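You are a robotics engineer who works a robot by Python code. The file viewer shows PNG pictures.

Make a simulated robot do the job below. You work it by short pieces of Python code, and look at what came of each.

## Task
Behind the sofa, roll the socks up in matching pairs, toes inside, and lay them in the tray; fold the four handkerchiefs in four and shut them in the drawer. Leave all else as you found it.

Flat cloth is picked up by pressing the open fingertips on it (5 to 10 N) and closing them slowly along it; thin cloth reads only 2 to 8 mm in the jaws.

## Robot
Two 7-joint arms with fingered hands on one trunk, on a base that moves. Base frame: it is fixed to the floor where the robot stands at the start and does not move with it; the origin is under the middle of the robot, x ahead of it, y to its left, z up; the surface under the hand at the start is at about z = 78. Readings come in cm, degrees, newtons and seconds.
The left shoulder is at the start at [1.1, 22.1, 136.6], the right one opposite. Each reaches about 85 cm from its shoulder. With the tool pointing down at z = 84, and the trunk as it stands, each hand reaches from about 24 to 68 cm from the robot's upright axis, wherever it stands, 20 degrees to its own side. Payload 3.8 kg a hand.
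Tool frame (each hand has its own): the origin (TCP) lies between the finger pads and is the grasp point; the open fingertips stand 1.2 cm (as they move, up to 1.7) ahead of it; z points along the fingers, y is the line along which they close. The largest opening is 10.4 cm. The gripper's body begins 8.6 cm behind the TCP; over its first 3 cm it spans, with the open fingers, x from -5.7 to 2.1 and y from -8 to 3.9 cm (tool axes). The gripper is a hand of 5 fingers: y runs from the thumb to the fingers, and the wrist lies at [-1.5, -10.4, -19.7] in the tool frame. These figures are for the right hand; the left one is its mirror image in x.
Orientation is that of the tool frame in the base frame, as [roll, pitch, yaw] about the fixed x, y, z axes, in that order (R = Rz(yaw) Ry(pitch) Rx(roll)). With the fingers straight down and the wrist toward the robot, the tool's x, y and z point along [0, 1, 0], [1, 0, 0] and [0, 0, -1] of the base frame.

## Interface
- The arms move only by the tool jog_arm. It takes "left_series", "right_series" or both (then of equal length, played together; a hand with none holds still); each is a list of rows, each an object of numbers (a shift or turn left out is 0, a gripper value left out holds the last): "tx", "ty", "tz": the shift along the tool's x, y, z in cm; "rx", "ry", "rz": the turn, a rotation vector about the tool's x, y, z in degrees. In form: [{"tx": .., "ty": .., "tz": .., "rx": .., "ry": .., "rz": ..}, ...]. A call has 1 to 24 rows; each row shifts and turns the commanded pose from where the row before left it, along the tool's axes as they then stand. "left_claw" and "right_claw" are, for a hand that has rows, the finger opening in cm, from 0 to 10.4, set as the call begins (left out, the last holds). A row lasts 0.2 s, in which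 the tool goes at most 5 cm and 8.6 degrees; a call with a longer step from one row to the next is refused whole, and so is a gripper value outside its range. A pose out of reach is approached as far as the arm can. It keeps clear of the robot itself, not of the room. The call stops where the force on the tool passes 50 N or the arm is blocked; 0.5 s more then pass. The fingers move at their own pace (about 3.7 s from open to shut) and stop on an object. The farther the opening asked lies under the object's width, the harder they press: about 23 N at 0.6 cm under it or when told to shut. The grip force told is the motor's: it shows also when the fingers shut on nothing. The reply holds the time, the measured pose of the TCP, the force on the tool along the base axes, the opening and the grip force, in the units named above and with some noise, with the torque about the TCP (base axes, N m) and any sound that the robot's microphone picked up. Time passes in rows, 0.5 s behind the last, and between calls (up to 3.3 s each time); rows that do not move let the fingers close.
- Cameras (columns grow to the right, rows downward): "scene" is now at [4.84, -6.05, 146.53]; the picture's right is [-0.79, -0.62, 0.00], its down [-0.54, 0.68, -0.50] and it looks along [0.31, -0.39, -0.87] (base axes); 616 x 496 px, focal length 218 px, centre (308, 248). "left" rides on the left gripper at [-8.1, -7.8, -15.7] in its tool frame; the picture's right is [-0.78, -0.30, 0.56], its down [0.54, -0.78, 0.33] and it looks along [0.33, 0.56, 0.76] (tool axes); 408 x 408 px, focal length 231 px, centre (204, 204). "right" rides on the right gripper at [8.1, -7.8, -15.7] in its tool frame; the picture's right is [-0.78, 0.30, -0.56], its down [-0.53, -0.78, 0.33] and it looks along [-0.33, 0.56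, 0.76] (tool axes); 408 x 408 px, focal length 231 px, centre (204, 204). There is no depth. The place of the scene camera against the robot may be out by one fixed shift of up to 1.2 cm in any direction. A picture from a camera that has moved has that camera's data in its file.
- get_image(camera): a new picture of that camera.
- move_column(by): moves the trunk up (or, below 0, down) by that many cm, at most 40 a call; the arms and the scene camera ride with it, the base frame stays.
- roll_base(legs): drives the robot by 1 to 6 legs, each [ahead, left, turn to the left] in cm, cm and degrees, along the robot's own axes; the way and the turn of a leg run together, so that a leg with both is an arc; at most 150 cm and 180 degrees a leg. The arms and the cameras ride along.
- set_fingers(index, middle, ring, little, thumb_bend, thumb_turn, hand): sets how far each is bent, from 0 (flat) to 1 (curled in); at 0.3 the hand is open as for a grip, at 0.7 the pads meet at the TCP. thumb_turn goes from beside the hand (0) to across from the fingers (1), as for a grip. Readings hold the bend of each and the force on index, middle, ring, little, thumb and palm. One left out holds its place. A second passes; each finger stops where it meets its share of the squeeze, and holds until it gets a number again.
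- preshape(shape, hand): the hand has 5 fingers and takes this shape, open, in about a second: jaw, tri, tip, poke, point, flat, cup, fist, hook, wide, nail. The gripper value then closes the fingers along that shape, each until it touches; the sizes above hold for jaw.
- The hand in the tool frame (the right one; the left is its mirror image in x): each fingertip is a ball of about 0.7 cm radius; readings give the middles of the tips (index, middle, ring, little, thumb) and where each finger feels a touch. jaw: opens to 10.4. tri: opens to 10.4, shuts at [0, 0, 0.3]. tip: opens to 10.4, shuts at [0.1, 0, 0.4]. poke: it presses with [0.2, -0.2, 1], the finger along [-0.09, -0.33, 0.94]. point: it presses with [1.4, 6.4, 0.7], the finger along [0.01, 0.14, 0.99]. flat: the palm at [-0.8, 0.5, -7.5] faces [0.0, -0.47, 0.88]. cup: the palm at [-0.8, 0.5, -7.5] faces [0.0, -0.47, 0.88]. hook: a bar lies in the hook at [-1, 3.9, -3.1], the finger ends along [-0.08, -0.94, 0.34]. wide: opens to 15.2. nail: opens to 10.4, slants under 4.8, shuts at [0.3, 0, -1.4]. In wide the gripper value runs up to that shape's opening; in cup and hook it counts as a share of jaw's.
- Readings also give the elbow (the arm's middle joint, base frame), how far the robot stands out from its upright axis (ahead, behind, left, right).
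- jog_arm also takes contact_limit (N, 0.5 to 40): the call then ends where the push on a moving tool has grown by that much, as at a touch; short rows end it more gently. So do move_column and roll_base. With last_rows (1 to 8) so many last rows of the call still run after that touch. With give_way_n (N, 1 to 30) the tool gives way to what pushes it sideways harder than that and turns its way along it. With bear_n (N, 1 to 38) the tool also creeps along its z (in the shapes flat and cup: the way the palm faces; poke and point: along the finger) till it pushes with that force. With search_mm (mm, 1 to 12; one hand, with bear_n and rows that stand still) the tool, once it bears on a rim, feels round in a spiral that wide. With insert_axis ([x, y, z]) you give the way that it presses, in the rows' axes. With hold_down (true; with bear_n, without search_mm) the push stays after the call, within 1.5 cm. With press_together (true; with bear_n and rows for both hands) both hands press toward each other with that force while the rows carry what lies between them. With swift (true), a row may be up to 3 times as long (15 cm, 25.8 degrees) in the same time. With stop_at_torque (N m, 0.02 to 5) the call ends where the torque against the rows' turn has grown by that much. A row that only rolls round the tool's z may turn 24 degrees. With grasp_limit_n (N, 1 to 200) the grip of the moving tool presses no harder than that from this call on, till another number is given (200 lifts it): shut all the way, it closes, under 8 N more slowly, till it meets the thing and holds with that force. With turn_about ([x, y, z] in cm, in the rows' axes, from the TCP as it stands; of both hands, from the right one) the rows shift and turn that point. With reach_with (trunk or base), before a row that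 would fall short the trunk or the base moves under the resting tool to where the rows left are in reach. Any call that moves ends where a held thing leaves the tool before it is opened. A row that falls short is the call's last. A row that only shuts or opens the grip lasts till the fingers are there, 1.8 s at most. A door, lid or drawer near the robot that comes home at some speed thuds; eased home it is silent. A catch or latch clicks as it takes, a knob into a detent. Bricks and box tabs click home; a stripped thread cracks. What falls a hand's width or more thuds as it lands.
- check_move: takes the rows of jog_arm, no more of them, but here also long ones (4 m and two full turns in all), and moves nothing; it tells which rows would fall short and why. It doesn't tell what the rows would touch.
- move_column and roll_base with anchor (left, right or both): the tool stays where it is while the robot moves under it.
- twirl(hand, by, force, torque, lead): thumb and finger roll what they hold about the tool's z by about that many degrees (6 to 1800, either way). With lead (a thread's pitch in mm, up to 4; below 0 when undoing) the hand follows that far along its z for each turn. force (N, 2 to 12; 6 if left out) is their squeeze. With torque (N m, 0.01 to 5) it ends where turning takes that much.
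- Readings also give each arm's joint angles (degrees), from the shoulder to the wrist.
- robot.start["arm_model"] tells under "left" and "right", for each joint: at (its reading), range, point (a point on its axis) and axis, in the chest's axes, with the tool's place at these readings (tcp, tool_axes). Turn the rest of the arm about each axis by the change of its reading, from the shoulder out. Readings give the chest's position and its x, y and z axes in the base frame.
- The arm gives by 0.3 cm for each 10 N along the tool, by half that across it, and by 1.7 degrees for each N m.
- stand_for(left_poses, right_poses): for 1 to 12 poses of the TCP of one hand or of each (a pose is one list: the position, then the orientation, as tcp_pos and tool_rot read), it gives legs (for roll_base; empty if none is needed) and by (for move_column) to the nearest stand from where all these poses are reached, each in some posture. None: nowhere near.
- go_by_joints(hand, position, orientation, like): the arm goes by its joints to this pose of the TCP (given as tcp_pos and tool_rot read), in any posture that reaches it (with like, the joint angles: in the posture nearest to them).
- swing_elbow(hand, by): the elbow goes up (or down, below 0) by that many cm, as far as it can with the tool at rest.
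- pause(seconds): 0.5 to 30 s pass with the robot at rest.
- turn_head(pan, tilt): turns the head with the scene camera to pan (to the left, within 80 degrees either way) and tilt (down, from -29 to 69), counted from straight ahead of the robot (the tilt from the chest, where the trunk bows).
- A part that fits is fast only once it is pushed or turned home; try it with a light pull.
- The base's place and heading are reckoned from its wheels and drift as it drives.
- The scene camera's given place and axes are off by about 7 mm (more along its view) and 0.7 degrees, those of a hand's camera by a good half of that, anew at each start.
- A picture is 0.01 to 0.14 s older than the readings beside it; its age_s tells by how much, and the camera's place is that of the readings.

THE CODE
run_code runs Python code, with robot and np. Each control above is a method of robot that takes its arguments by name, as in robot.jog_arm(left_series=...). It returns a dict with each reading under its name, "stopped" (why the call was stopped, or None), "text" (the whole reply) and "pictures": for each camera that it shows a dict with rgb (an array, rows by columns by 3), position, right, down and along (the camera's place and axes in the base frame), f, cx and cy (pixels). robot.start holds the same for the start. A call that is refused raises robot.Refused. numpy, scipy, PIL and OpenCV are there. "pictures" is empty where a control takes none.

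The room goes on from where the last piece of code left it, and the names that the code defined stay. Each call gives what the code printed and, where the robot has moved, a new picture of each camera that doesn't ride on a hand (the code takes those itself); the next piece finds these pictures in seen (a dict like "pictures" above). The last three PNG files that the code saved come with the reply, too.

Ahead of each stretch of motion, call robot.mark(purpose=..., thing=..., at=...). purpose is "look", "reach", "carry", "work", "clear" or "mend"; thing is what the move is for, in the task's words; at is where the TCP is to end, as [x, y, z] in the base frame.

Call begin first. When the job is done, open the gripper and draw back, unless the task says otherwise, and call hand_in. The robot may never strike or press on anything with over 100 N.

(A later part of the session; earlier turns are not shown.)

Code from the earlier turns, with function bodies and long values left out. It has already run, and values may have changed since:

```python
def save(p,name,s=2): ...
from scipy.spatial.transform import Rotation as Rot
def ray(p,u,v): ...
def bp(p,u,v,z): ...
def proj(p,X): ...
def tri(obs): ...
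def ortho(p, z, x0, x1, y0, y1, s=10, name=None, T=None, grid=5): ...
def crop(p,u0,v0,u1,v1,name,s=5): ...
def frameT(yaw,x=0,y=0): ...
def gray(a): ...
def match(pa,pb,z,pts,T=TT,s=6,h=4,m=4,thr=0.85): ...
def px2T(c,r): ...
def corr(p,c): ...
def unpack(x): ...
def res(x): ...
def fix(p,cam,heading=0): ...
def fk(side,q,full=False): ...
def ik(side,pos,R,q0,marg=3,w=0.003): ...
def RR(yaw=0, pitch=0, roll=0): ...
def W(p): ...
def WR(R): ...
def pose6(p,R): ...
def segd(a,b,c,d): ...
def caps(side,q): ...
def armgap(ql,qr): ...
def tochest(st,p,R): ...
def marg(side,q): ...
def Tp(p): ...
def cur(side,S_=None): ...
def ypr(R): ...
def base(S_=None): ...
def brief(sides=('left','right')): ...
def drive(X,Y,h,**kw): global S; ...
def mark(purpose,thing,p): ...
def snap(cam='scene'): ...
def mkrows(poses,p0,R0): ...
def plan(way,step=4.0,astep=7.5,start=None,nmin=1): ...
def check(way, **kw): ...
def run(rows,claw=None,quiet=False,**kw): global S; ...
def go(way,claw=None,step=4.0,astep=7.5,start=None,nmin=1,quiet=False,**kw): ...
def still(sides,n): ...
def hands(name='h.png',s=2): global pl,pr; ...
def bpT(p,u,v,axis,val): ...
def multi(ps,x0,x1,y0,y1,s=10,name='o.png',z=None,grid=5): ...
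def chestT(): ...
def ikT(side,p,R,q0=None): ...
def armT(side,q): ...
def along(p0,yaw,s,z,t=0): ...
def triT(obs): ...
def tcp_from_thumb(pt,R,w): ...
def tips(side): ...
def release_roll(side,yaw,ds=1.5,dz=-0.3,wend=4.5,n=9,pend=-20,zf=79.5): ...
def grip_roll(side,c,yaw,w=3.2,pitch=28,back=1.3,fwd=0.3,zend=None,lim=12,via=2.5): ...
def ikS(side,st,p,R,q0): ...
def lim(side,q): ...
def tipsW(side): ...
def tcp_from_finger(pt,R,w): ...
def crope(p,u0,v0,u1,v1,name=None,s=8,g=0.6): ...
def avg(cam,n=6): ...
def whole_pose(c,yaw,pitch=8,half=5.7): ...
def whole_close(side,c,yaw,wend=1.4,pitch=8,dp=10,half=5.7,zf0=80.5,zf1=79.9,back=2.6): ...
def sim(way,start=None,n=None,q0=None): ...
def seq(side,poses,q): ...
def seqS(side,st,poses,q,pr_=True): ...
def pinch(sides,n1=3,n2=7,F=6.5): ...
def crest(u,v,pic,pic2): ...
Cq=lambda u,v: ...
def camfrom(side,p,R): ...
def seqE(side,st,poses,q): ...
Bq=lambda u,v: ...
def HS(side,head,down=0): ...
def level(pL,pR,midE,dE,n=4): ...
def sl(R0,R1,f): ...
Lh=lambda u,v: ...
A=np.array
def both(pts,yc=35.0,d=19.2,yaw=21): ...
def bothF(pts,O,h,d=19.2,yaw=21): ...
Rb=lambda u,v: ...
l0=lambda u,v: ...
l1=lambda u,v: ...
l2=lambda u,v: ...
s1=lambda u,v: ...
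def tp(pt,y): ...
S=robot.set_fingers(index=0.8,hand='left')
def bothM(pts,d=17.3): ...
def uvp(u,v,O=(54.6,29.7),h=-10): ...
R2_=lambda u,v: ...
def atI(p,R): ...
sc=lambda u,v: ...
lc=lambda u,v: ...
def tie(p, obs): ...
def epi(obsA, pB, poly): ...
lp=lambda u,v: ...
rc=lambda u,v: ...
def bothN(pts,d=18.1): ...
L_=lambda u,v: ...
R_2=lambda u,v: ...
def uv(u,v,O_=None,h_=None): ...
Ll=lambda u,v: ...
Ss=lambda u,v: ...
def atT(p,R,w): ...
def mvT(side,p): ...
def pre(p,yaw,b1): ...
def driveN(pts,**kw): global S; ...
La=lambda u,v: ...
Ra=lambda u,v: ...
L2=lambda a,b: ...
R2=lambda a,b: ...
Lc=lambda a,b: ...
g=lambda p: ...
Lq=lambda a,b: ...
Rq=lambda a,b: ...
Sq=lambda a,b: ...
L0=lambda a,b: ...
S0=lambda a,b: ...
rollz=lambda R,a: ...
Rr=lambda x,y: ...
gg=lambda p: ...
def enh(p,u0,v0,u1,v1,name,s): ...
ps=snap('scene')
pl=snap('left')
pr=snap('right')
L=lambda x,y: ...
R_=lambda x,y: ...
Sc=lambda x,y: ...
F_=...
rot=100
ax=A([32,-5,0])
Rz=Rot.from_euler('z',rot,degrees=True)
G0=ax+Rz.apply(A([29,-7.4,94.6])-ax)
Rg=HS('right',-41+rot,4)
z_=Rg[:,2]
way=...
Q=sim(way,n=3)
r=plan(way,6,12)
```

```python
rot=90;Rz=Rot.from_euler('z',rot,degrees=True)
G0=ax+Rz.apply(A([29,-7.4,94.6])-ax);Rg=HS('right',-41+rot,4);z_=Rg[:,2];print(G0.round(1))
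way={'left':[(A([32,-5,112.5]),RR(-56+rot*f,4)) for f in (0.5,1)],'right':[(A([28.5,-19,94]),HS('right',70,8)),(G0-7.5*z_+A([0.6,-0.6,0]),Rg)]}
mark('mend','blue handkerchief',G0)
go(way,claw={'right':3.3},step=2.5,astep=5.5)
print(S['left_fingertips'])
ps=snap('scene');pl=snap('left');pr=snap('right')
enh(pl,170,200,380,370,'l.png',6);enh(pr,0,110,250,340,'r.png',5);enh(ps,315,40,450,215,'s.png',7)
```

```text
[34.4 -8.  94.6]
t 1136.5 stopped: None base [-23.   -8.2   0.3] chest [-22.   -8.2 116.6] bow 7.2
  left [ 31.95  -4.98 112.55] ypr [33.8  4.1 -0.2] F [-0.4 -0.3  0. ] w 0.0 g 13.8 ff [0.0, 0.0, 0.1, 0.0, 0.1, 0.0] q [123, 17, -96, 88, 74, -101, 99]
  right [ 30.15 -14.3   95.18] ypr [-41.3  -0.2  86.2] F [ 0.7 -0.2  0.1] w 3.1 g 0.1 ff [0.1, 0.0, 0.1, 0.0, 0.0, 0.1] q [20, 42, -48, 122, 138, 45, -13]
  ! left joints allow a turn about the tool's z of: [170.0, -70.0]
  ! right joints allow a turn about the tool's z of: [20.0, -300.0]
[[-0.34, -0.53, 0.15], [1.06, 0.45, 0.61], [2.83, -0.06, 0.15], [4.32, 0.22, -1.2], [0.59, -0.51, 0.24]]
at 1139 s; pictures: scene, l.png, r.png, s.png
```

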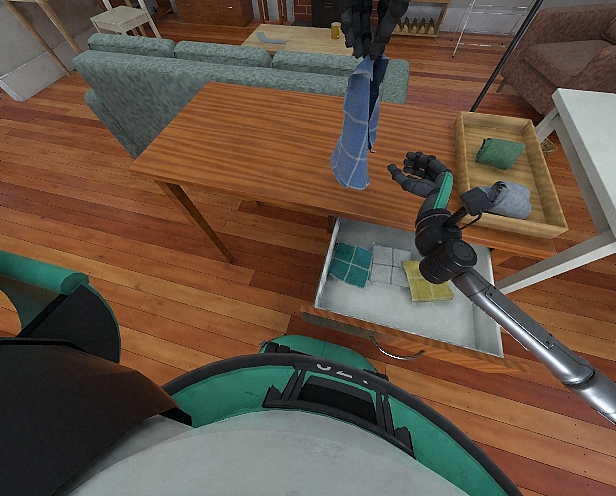

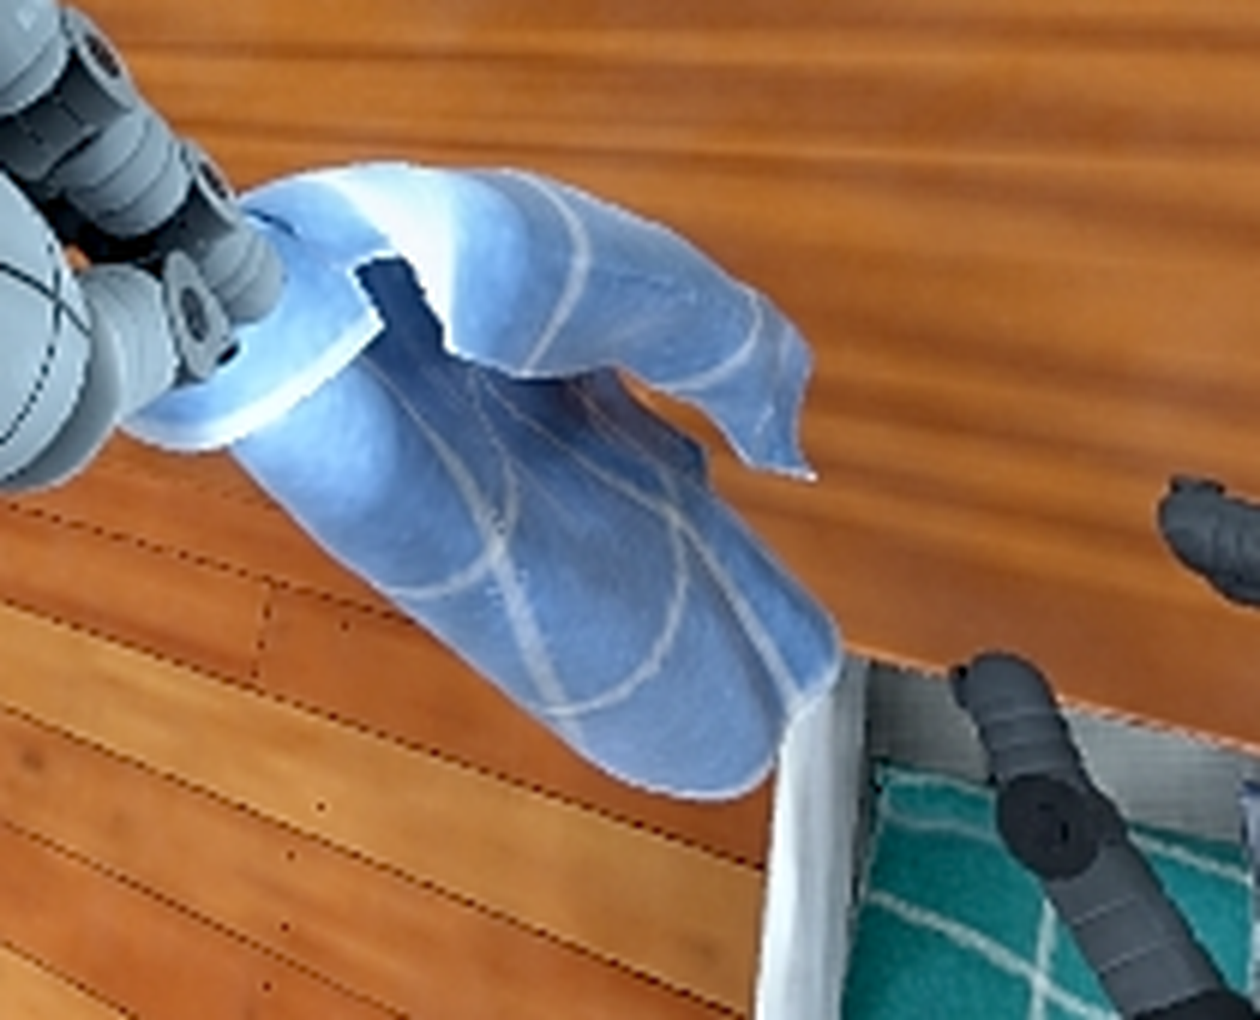

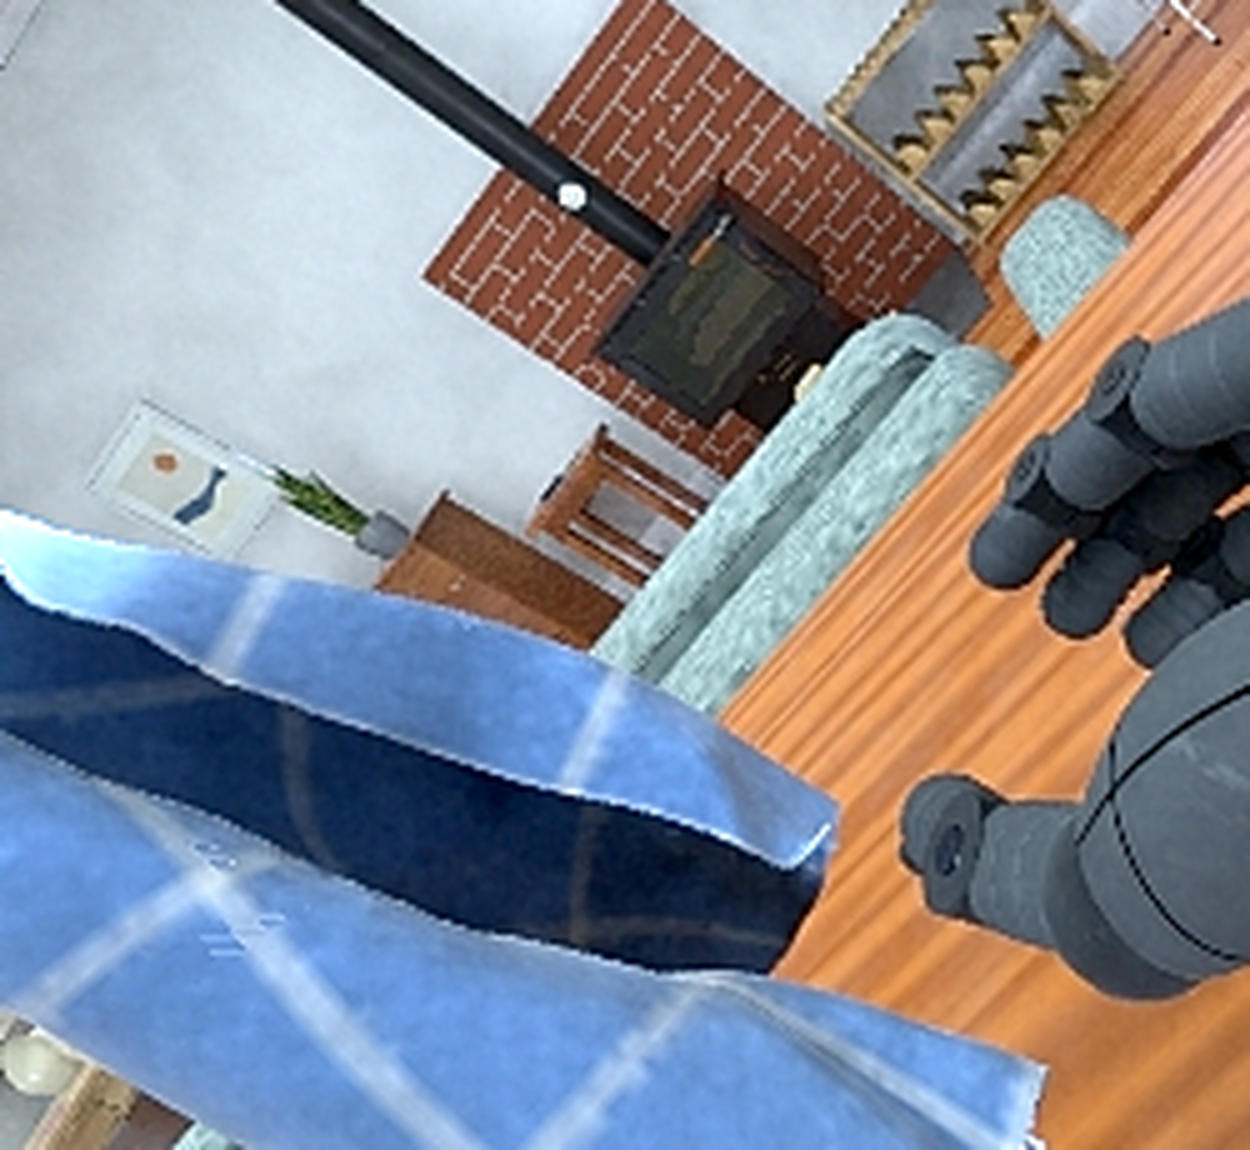

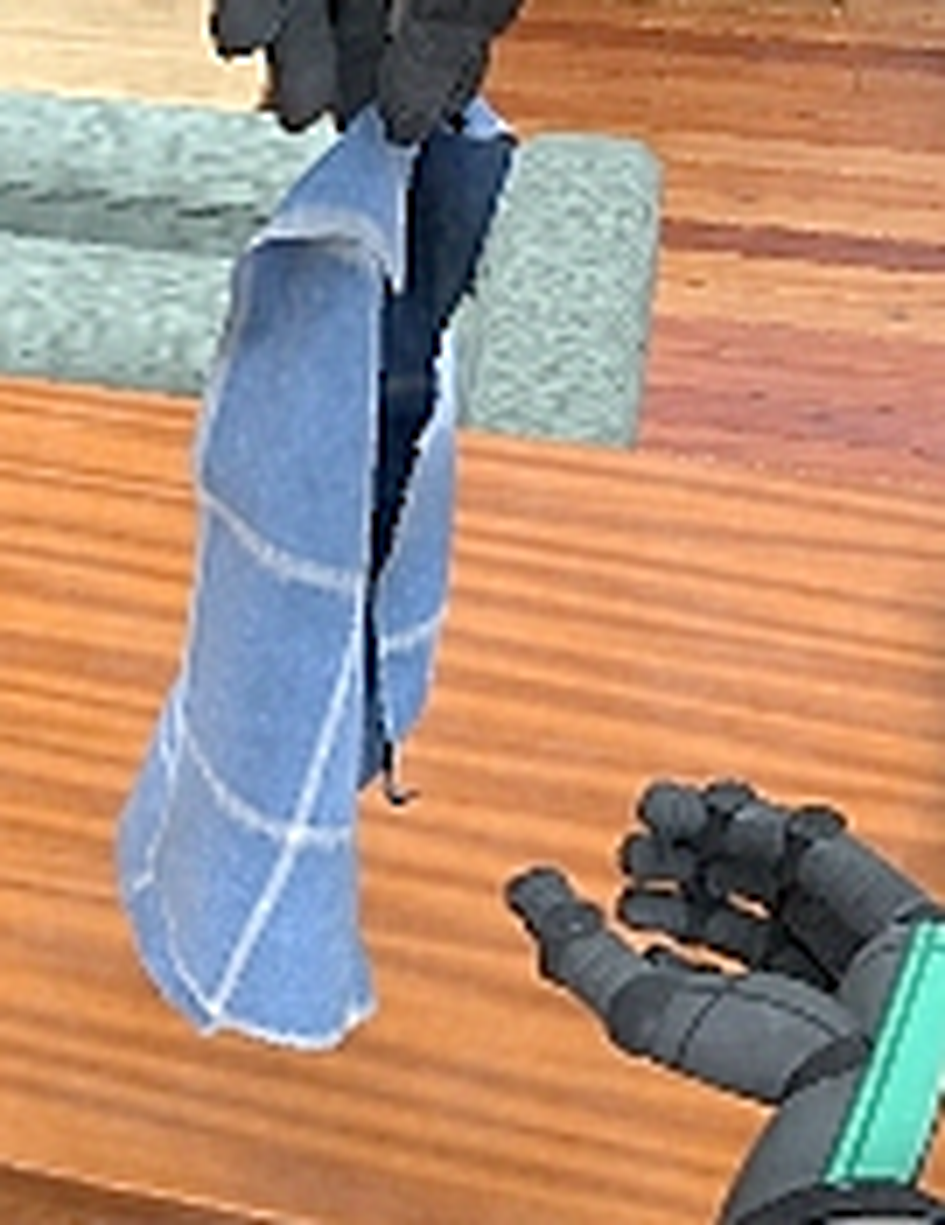

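```python
L=lambda x,y:(pl,170+x/6,200+y/6);R_=lambda x,y:(pr,x/5,110+y/5);Sc=lambda x,y:(ps,315+x/7,40+y/7)
F_={'U':[L(815,476),R_(830,825),Sc(412,795)],'h1_12':[L(528,375),R_(222,680),Sc(420,450)],'h1_18':[L(665,388),R_(565,790),Sc(380,650)],'h1_22':[L(750,468),R_(790,866),Sc(390,797)],
'kink':[L(802,395),R_(835,800)],'c12':[L(497,540),R_(215,872),Sc(355,582)],'c18':[L(675,515),R_(705,983),Sc(345,835)],'low':[L(838,650),R_(1045,1070),Sc(372,990)],'b18':[L(795,708),R_(1020,1150),Sc(335,1045)],
'th':[L(1000,690),R_(948,822),Sc(535,895)],'idx':[L(1200,520),R_(1005,552),Sc(668,810)]}
for k,v in F_.items(): print(k,triT(v),triT(v[:2]) if len(v)>2 else '',triT([v[0],v[2]]) if len(v)>2 else '')
print(tips('right').round(2))
```

```text
U (array([32.6 , -8.68, 94.29]), np.float64(4.3)) (array([32.43, -9.02, 94.61]), np.float64(1.7)) (array([32.45, -8.52, 94.21]), np.float64(1.8))
h1_12 (array([ 32.21,  -6.35, 104.44]), np.float64(2.1)) (array([ 32.18,  -6.5 , 104.59]), np.float64(0.1)) (array([ 32.25,  -6.26, 104.23]), np.float64(0.6))
h1_18 (array([33.19, -6.6 , 98.55]), np.float64(2.5)) (array([33.12, -6.86, 98.85]), np.float64(0.3)) (array([33.27, -6.5 , 98.17]), np.float64(1.2))
h1_22 (array([32.39, -7.68, 94.44]), np.float64(3.9)) (array([32.4 , -7.75, 94.66]), np.float64(2.4)) (array([32.27, -7.54, 94.32]), np.float64(1.0))
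kink (array([34.21, -8.45, 93.97]), np.float64(1.5))  
c12 (array([ 29.42,  -5.5 , 102.81]), np.float64(4.2)) (array([ 29.44,  -5.73, 103.11]), np.float64(0.3)) (array([ 29.45,  -5.35, 102.42]), np.float64(0.4))
c18 (array([30.72, -6.27, 94.73]), np.float64(4.3)) (array([30.94, -6.15, 95.13]), np.float64(0.0)) (array([30.89, -6.19, 93.97]), np.float64(3.0))
low (array([29.16, -8.62, 89.52]), np.float64(3.8)) (array([29.13, -8.72, 89.7 ]), np.float64(2.8)) (array([28.98, -8.49, 89.62]), np.float64(0.3))
b18 (array([27.66, -7.77, 89.23]), np.float64(10.4)) (array([27.72, -8.08, 90.17]), np.float64(4.1)) (array([27.4 , -7.57, 88.61]), np.float64(1.4))
th (array([ 28.96, -12.39,  94.63]), np.float64(2.8)) (array([ 28.97, -12.51,  94.98]), np.float64(0.2)) (array([ 28.99, -12.38,  94.2 ]), np.float64(0.4))
idx (array([ 32.57, -15.61,  95.37]), np.float64(2.6)) (array([ 32.62, -15.61,  95.63]), np.float64(0.4)) (array([ 32.71, -15.67,  94.9 ]), np.float64(0.5))
[[ 32.2  -15.59  95.71]
 [ 32.06 -15.64  94.06]
 [ 31.79 -15.95  92.48]
 [ 31.2  -17.16  91.05]
 [ 28.52 -12.52  95.22]]
at 1139 s; pictures: none, as the robot has not moved
```

```python
Gc=A([34.0,-7.45,95.9]);Rg=HS('right',46,2);z_=Rg[:,2]
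go({'right':[(Gc-4.2*z_,Rg),(Gc-0.35*z_,Rg)]},step=1.2)
ps=snap('scene');pl=snap('left');pr=snap('right')
enh(pl,230,220,350,330,'l.png',9);enh(pr,110,170,270,320,'r.png',7);enh(ps,340,115,420,190,'s.png',12)
print(tips('right').round(2))
```

```text
t 1140.6 stopped: None base [-23.   -8.2   0.3] chest [-22.   -8.2 116.6] bow 7.2
  right [33.73 -7.67 95.89] ypr [-43.9   0.3  87.8] F [ 0.3 -0.2  0.3] w 3.1 g 0.0 ff [0.0, 0.0, 0.0, 0.1, 0.1, 0.1] q [28, 26, -52, 111, 135, 49, -18]
  ! right joints allow a turn about the tool's z of: [30.0, -260.0]
[[ 35.71  -9.05  96.45]
 [ 35.6   -9.07  94.8 ]
 [ 35.37  -9.35  93.2 ]
 [ 34.76 -10.51  91.74]
 [ 32.19  -5.81  95.92]]
at 1142 s; pictures: scene, l.png, r.png, s.png
```

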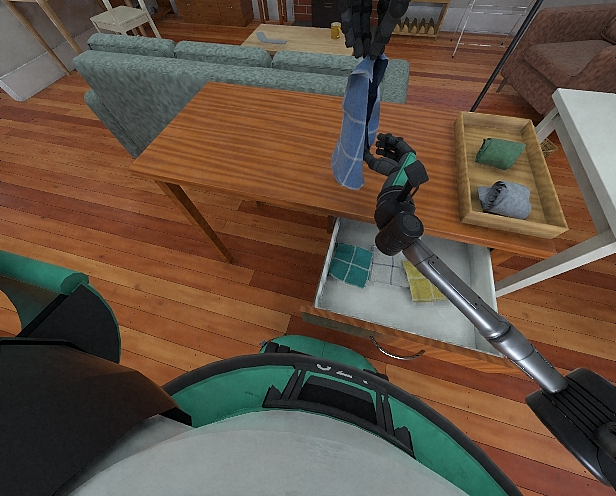

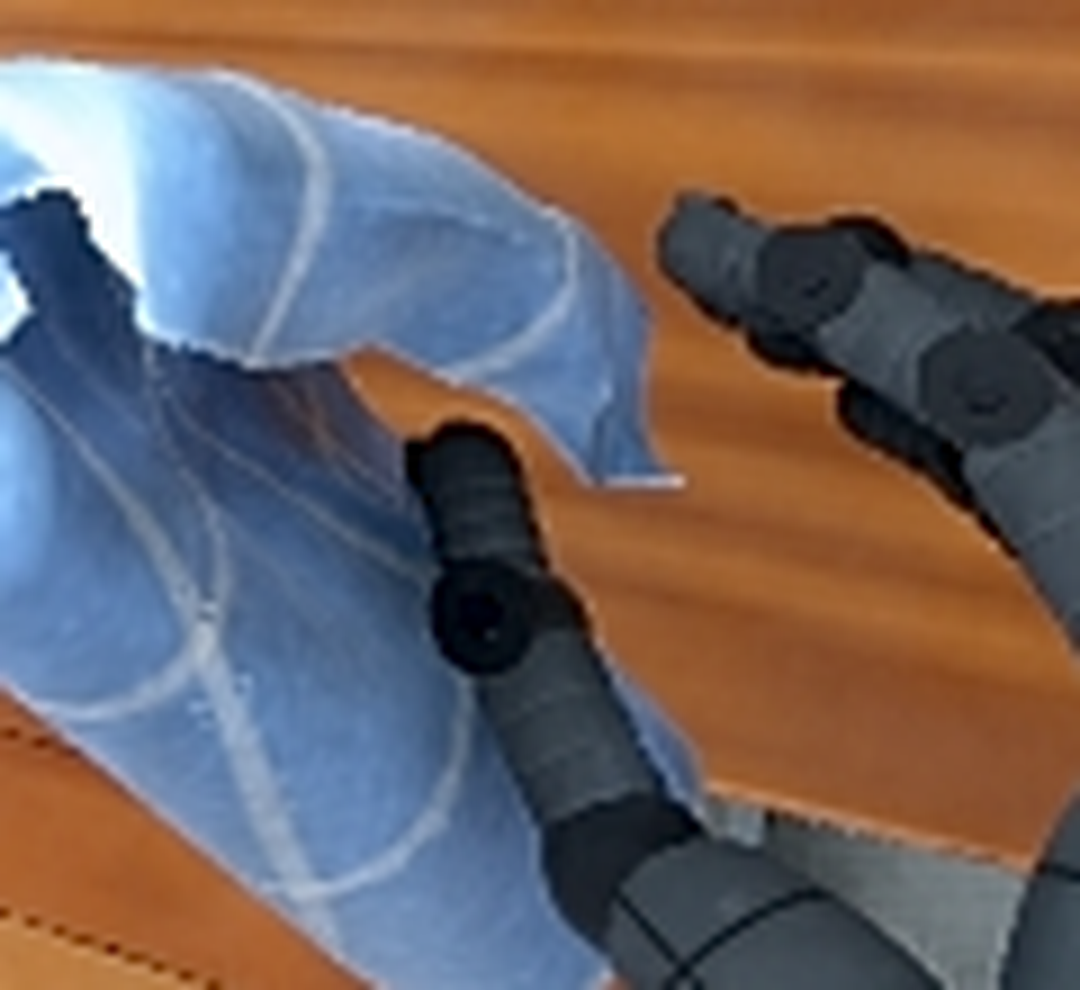

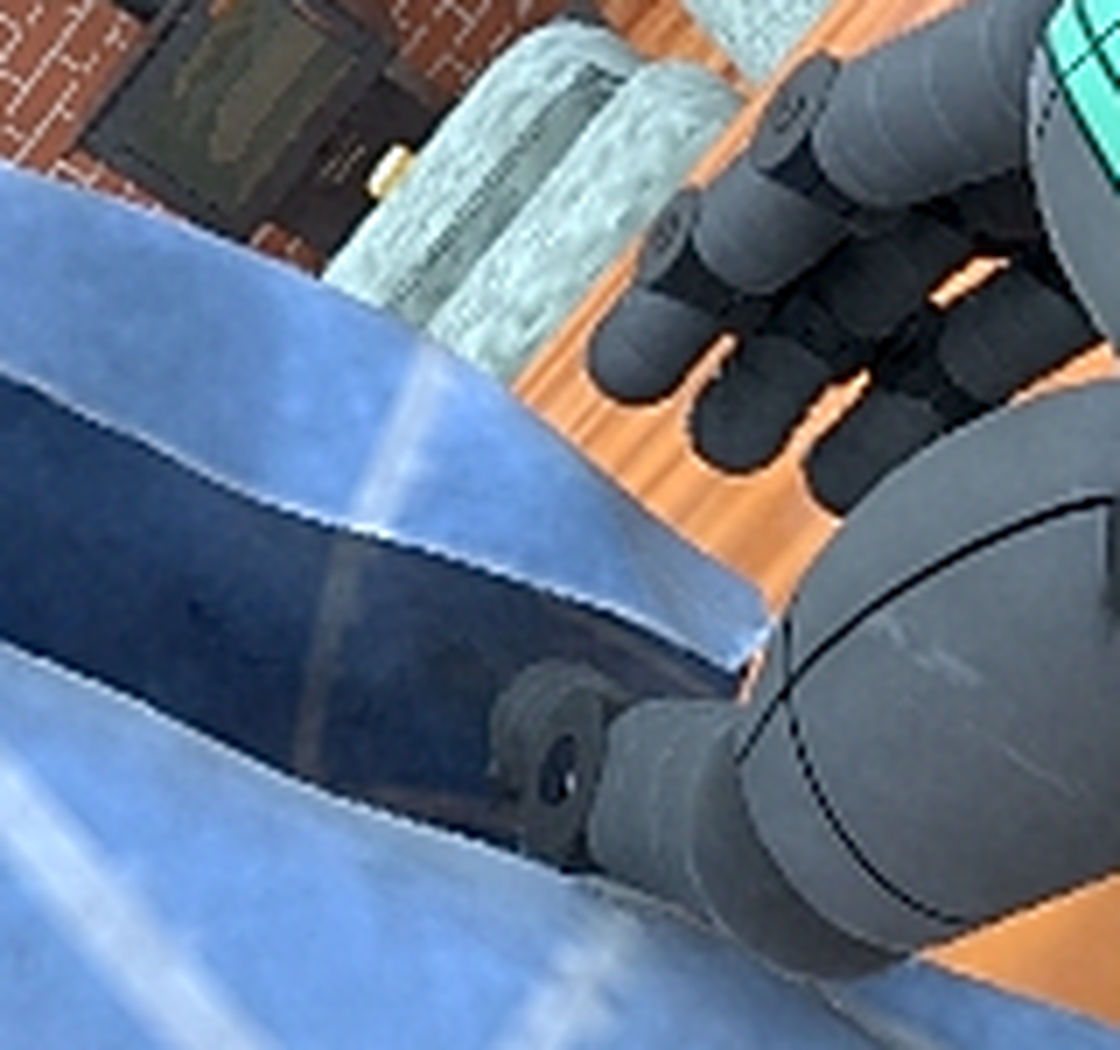

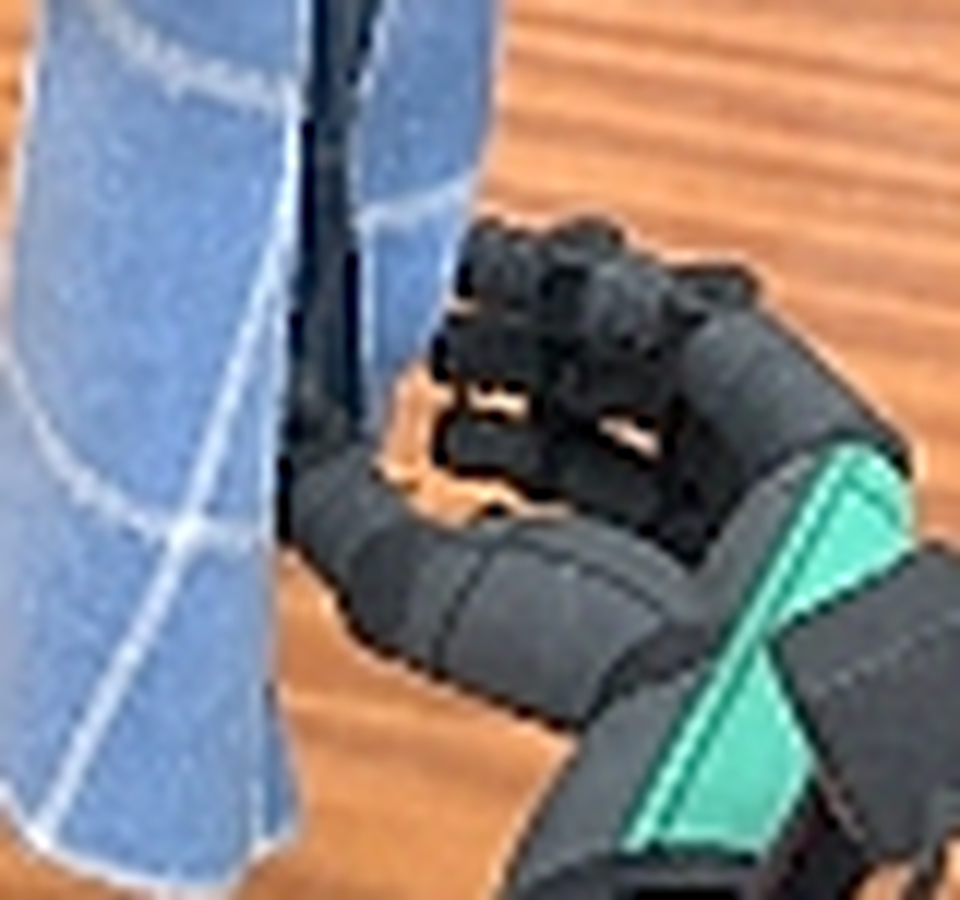

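```python
P,R=cur('right')
go({'right':[(P+A([0.6,0.35,-0.05]),R)]},nmin=1,quiet=True,grasp_limit_n=13)
run(still(['right'],6),claw={'right':0})
print(S['right_fingertips'],S['left_fingertips'])
ps=snap('scene');pl=snap('left');pr=snap('right')
enh(pl,230,220,350,330,'l.png',9);enh(pr,110,170,270,320,'r.png',7);enh(ps,340,115,420,190,'s.png',12)
```

```text
t 1145.7 stopped: None base [-23.   -8.2   0.3] chest [-22.   -8.2 116.6] bow 7.2
  right [34.32 -7.42 95.79] ypr [-43.9   0.2  87.8] F [ 0.3 -0.4 -0.1] w 0.0 g 12.8 ff [0.1, 0.0, 0.1, 0.1, 0.1, 0.0] q [28, 25, -52, 109, 135, 48, -18]
  ! right joints allow a turn about the tool's z of: [30.0, -260.0]
[[0.46, 0.3, 0.46], [-1.09, 0.05, 0.31], [-2.66, 0.02, -0.05], [-4.23, 0.11, -1.32], [-0.13, -0.83, 0.35]] [[-0.34, -0.53, 0.15], [1.06, 0.45, 0.61], [2.83, -0.06, 0.15], [4.32, 0.22, -1.2], [0.59, -0.51, 0.24]]
at 1148 s; pictures: scene, l.png, r.png, s.png
```

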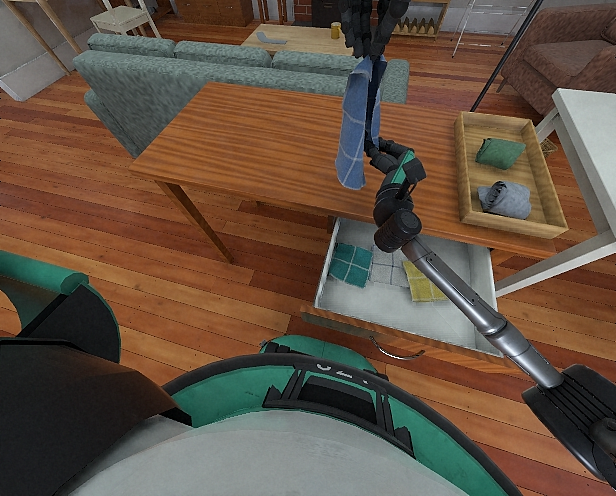

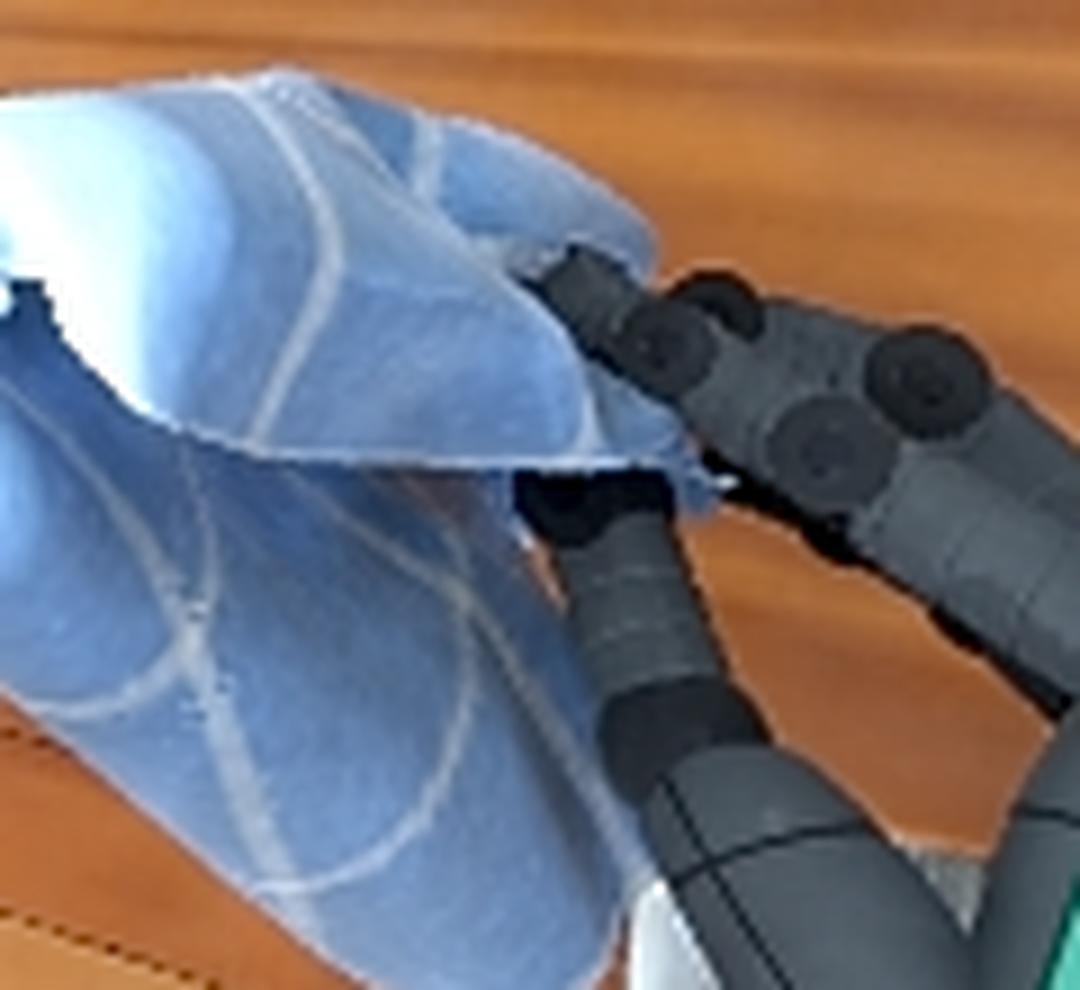

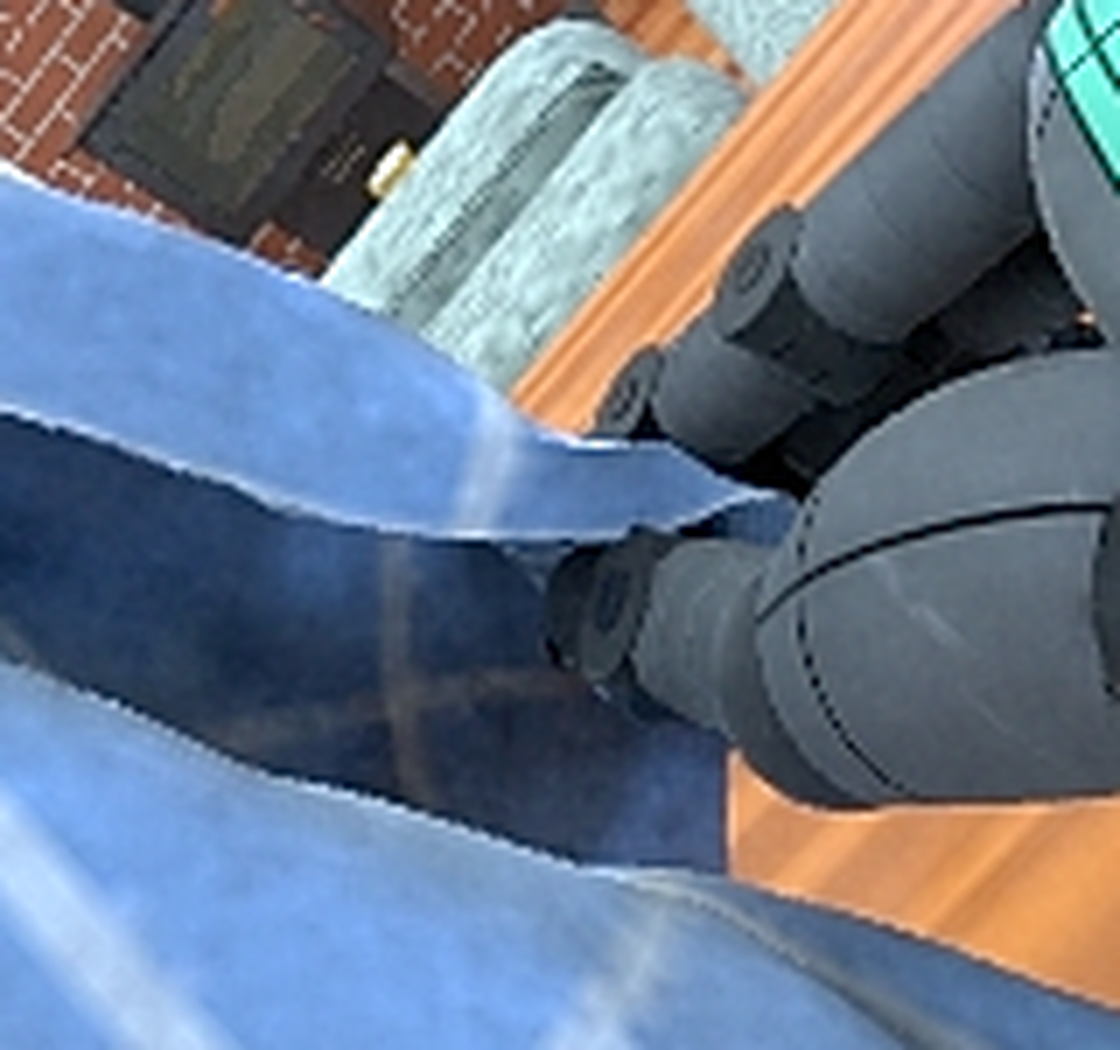

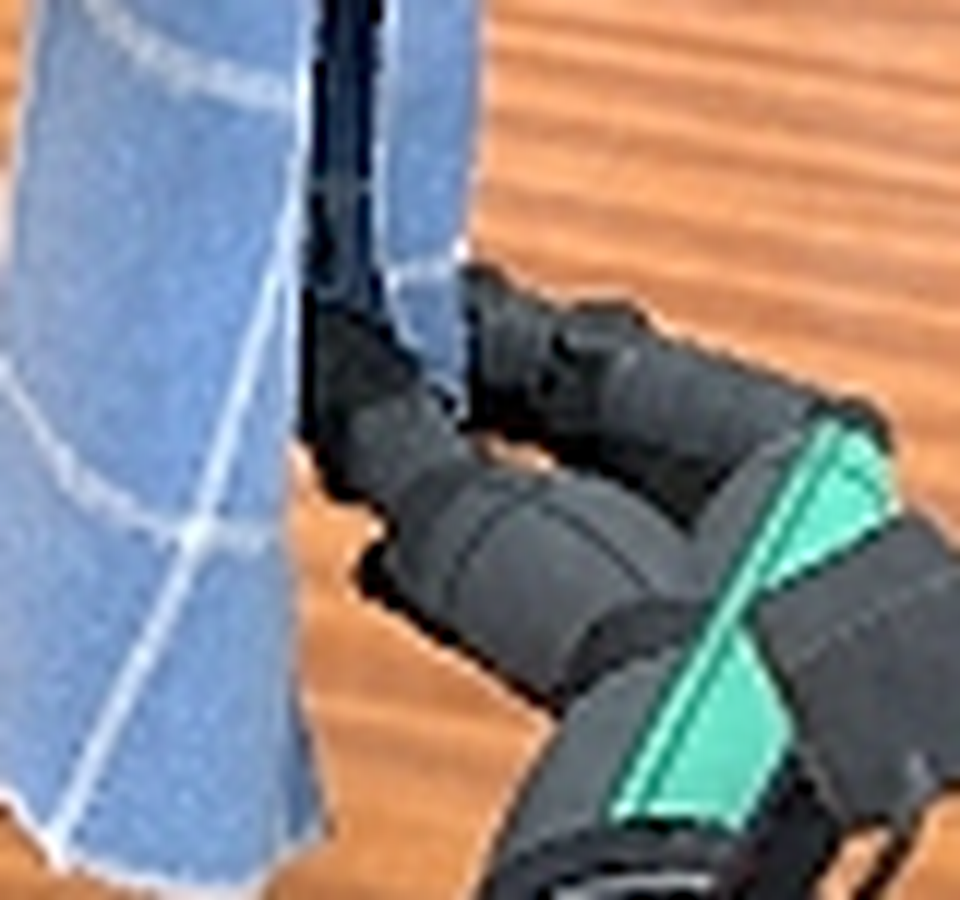

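```python
pL,RL=cur('left');pR,R0=cur('right');print(np.linalg.norm(pL-pR))
lv=level(pL,pR,[33,-6,107],16.8,4)
RLe=RR(-18,6,-10);RRe=RR(20,6,2)
wl={'left':[(a,sl(RL,RLe,(i+1)/4)) for i,(a,b) in enumerate(lv)],'right':[(b,sl(R0,RRe,(i+1)/4)) for i,(a,b) in enumerate(lv)]}
Q=sim(wl,n=3)
pL2=A([31,-3.2,96.9]);pR2=A([33.5,-8,112.5]);RL2=HS('left',-92,28);RR2=RR(56,2,0);print(np.linalg.norm(pL2-pR2))
lv2=level(pL2,pR2,[33,-6,107],16.8,4)[::-1][1:]+[(pL2,pR2)]
w2={'left':[(a,sl(RLe,RL2,(i+1)/4)) for i,(a,b) in enumerate(lv2)],'right':[(b,sl(RRe,RR2,(i+1)/4)) for i,(a,b) in enumerate(lv2)]}
Q2=sim(w2,start={s:wl[s][-1] for s in wl},q0=Q,n=3)
r=plan({s:wl[s]+w2[s] for s in wl},6,12);print(robot.check_move(left_series=r['left'],right_series=r['right'])['text'][:120])
```

```text
17.089461665014486
 0 l [ 32.  -4. 113.] e0.0 16j6 [123  20 -95  91  74 -99  97] r [34. -8. 96.] e0.0 21j5 [ 31  31 -53 112 143  48 -26] gap 12.3
 3 l [ 32.  -2. 112.] e0.0 25j6 [122  31 -94 100  72 -90  88] r [ 34. -11.  98.] e0.8 3j5 [  96   47 -115  118  161   52   -4] gap 13.3
 6 l [ 32.   0. 111.] e0.0 35j6 [120  40 -93 105  72 -80  77] r [ 34. -13. 100.] e2.3 3j3 [ 130   41 -144  118  161   34    4] gap 13.1
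 9 l [ 33.   2. 110.] e0.0 36j4 [116  47 -92 108  73 -70  64] r [ 34. -14. 103.] e4.6 3j3 [ 137   43 -144  111  161   10   -9] gap 12.7
12 l [ 33.   2. 108.] e0.0 37j4 [112  52 -92 107  78 -60  49] r [ 33. -14. 106.] e0.0 24j3 [ 136   41 -123  109   80  -41   63] gap 6.2
13 l [ 33.   2. 107.] e0.0 37j4 [111  53 -91 107  80 -57  44] r [ 33. -14. 107.] e0.0 25j3 [ 137   38 -122  106   86  -45   53] gap 5.9
16.512116763153045
 0 l [ 33.   2. 105.] e0.0 36j4 [107  56 -91 108  81 -52  46] r [ 33. -14. 108.] e0.0 28j3 [ 136   39 -119  104   91  -45   44] gap 8.0
 3 l [ 32.   1. 101.] e0.0 34j4 [ 97  61 -92 110  85 -35  53] r [ 33. -12. 111.] e0.0 35j3 [ 132   37 -112   95  105  -49   20] gap 12.1
 6 l [31. -2. 98.] e0.0 34j4 [ 87  61 -93 110  87 -16  60] r [ 34.  -9. 112.] e0.0 43j3 [ 126   32 -104   86  114  -54    0] gap 12.0
 7 l [31. -3. 97.] e0.0 35j4 [ 84  60 -93 109  87 -10  63] r [ 34.  -8. 112.] e0.0 45j3 [ 125   29 -102   82  117  -56   -5] gap 11.9
right hand would fall short: row 4, 5, 6, 7, 8, 9, 10, 11, 12 (row 4: joint 5 at its end (1 is at the shoulder); short b
at 1149 s; pictures: scene
```

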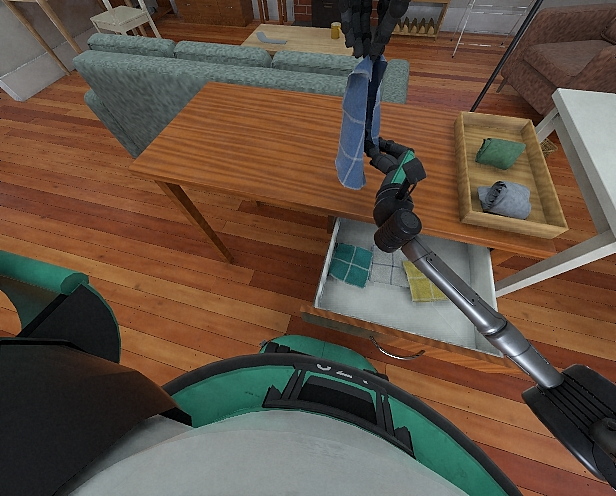

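```python
a0=(A([32.3,-3.3,112.3]),A([33.8,-9.8,96.9]));print(np.linalg.norm(a0[0]-a0[1]))
Ra=(RR(5,4,-2),HS('right',100,10))
lv=level(*a0,[33,-6,107],16.8,3)
wl={'left':[(a0[0],Ra[0])]+[(a,sl(Ra[0],RLe,(i+1)/3)) for i,(a,b) in enumerate(lv)],'right':[(a0[1],Ra[1])]+[(b,sl(Ra[1],RRe,(i+1)/3)) for i,(a,b) in enumerate(lv)]}
Q=sim(wl,n=2)
Q2=sim(w2,start={s:wl[s][-1] for s in wl},q0=Q,n=3)
r=plan(wl);print(len(r['left']),robot.check_move(left_series=r['left'],right_series=r['right'])['text'][:220])
```

```text
16.782729217859643
 0 l [ 32.  -5. 113.] e0.0 16j6 [123  18 -95  90  74 -99  97] r [34. -8. 96.] e0.0 23j5 [ 30  31 -52 110 141  41 -19] gap 12.9
 2 l [ 32.  -5. 113.] e0.0 21j6 [123  23 -95  94  73 -94  90] r [34. -8. 96.] e0.0 11j5 [ 38  41 -55 109 153  23 -19] gap 13.1
 4 l [ 32.  -4. 112.] e0.0 26j6 [122  27 -94  97  72 -89  84] r [34. -9. 96.] e0.0 3j5 [ 51  48 -65 103 161   4 -17] gap 13.2
 6 l [ 32.  -3. 112.] e0.0 31j6 [121  31 -93 100  73 -84  76] r [ 34. -10.  97.] e0.0 4j5 [ 63  48 -73  92 160 -17 -11] gap 13.4
 8 l [ 32.  -2. 112.] e0.0 36j6 [120  36 -92 102  73 -79  71] r [ 34. -11.  98.] e0.0 14j5 [ 80  52 -88  94 150 -18  -1] gap 13.2
10 l [ 32.  -0. 111.] e0.0 39j4 [118  42 -91 105  74 -74  65] r [ 34. -12. 100.] e0.0 28j5 [ 104   52 -110   99  136  -16   15] gap 13.1
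12 l [ 33.   1. 110.] e0.0 38j4 [116  46 -91 106  75 -69  59] r [ 33. -13. 101.] e0.0 18j3 [ 126   47 -129  102  124  -16   30] gap 12.2
14 l [ 33.   2. 109.] e0.0 37j4 [114  49 -91 107  77 -64  53] r [ 33. -14. 104.] e0.0 7j3 [ 142   37 -140  105  115  -18   41] gap 9.5
16 l [ 33.   2. 108.] e0.0 37j4 [111  52 -91 107  79 -60  47] r [ 33. -14. 106.] e0.0 3j3 [ 151   28 -144  106  107  -23   48] gap 7.0
17 l [ 33.   2. 107.] e0.0 37j4 [110  53 -91 107  80 -57  44] r [ 33. -14. 107.] e0.0 3j3 [ 154   24 -144  106  105  -27   50] gap 5.9
 0 l [ 33.   2. 105.] e0.0 36j4 [107  56 -91 108  81 -52  46] r [ 33. -14. 108.] e0.0 7j3 [ 152   28 -140  104  109  -30   40] gap 8.0
 3 l [ 32.   1. 101.] e0.0 34j4 [ 97  61 -91 110  84 -35  53] r [ 33. -12. 111.] e0.0 19j3 [ 144   31 -128   95  119  -39   14] gap 12.1
 6 l [31. -2. 98.] e0.0 34j4 [ 87  61 -92 110  87 -17  60] r [ 34.  -9. 112.] e0.0 29j3 [ 136   28 -118   86  127  -47   -5] gap 12.0
 7 l [31. -3. 97.] e0.0 35j4 [ 83  60 -92 109  87 -11  63] r [ 34.  -8. 112.] e0.0 32j3 [ 134   26 -115   82  129  -50  -10] gap 11.9
18 every row is in reach
left fingertips at the last pose, as now bent (base frame): [[31.3, -8.8, 106.9], [32.9, -8.4, 106.2], [33.6, -6.7, 106.4], [34.7, -5.4, 107.4], [31.8, -8.1, 106.6]]
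right fingertips at the last pos
at 1149 s; pictures: scene
```

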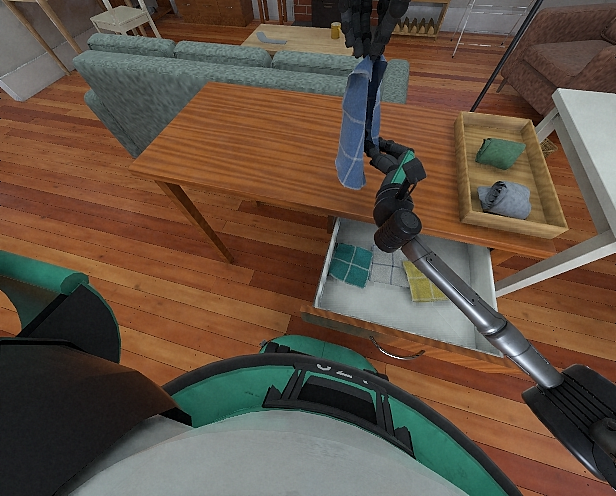

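```python
Ra=(RR(0,4,-2),HS('right',110,6))
mark('mend','blue handkerchief',(33,-14.4,107))
go({'left':[(a0[0],Ra[0])],'right':[(a0[1],Ra[1])]},step=2,astep=7.5)
RRe=RR(26,6,8)
wl={'left':[(a,sl(Ra[0],RLe,(i+1)/3)) for i,(a,b) in enumerate(lv)],'right':[(b,sl(Ra[1],RRe,(i+1)/3)) for i,(a,b) in enumerate(lv)]}
Q=sim(wl,n=3)
r=plan(wl);t_=robot.check_move(left_series=r['left'],right_series=r['right'])['text'];print(t_[:100])
if t_.startswith('every row') and S['right_joint angles'][5]<-10:
    go(wl,step=2,astep=7)
    print(S['right_fingertips'],S['left_fingertips'])
ps=snap('scene');hands();enh(ps,290,20,470,220,'s.png',6)
```

```text
t 1151.3 stopped: None base [-23.   -8.2   0.3] chest [-22.   -8.2 116.5] bow 7.3
  left [ 32.28  -3.25 112.25] ypr [-0.2  3.9 -2. ] F [-0.7 -0.2 -0.5] w 0.0 g 13.7 ff [0.0, 0.1, 0.0, 0.0, 0.0, 0.1] q [120, 34, -92, 101, 74, -80, 69]
  right [33.85 -9.73 96.89] ypr [19.8  0.2 84.1] F [ 0.3 -0.4 -0.2] w 0.0 g 12.8 ff [0.0, 0.0, 0.0, 0.1, 0.1, 0.1] q [54, 37, -54, 77, 142, -43, -2]
  ! left joints allow a turn about the tool's z of: [140.0, -110.0]
  ! right joints allow a turn about the tool's z of: [110.0, -60.0]
 0 l [ 32.  -2. 112.] e0.0 37j6 [120  37 -92 102  74 -78  67] r [ 34. -11.  98.] e0.0 27j5 [ 58  41 -57  81 137 -41   1] gap 13.5
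 3 l [ 32.  -0. 111.] e0.0 39j4 [117  43 -91 105  75 -72  61] r [ 34. -13. 100.] e0.0 45j5 [ 72  48 -67  90 119 -40  14] gap 13.2
 6 l [ 33.   1. 110.] e0.0 37j4 [114  49 -91 107  77 -66  54] r [ 33. -14. 103.] e0.0 47j4 [ 85  51 -74  97  99 -46  28] gap 12.6
 9 l [ 33.   2. 108.] e0.0 37j4 [111  52 -90 107  79 -60  46] r [ 33. -14. 106.] e0.0 42j4 [ 97  48 -78 102  82 -58  36] gap 9.8
10 l [ 33.   2. 107.] e0.0 37j4 [110  53 -90 107  80 -57  44] r [ 33. -14. 107.] e0.0 41j4 [100  46 -79 103  78 -62  37] gap 8.7
every row is in reach
left fingertips at the last pose, as now bent (base frame): [[31.3, -8.8, 107.
t 1155.2 stopped: None base [-23.   -8.2   0.3] chest [-22.   -8.2 116.5] bow 7.3
  left [ 33.     2.43 106.98] ypr [-18.    6.2  -9.9] F [-0.6 -0.4  0. ] w 0.0 g 13.9 ff [0.1, 0.0, 0.1, 0.0, 0.0, 0.0] q [110, 53, -91, 107, 80, -57, 44]
  right [ 33.14 -14.42 107.01] ypr [26.2  5.9  8. ] F [0.3 0.1 0.3] w 0.0 g 13.1 ff [0.0, 0.0, 0.0, 0.0, 0.0, 0.0] q [101, 46, -80, 103, 78, -62, 37]
  ! left joints allow a turn about the tool's z of: [130.0, -160.0]
  ! right joints allow a turn about the tool's z of: [150.0, -120.0]
[[0.53, 0.4, 0.5], [-1.13, 0.13, 0.43], [-2.66, 0.02, -0.05], [-4.23, 0.11, -1.32], [-0.22, -0.72, 0.33]] [[-0.34, -0.53, 0.15], [1.06, 0.45, 0.61], [2.83, -0.06, 0.15], [4.32, 0.22, -1.2], [0.65, -0.43, 0.21]]
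at 1156 s; pictures: scene, h.png, s.png
```

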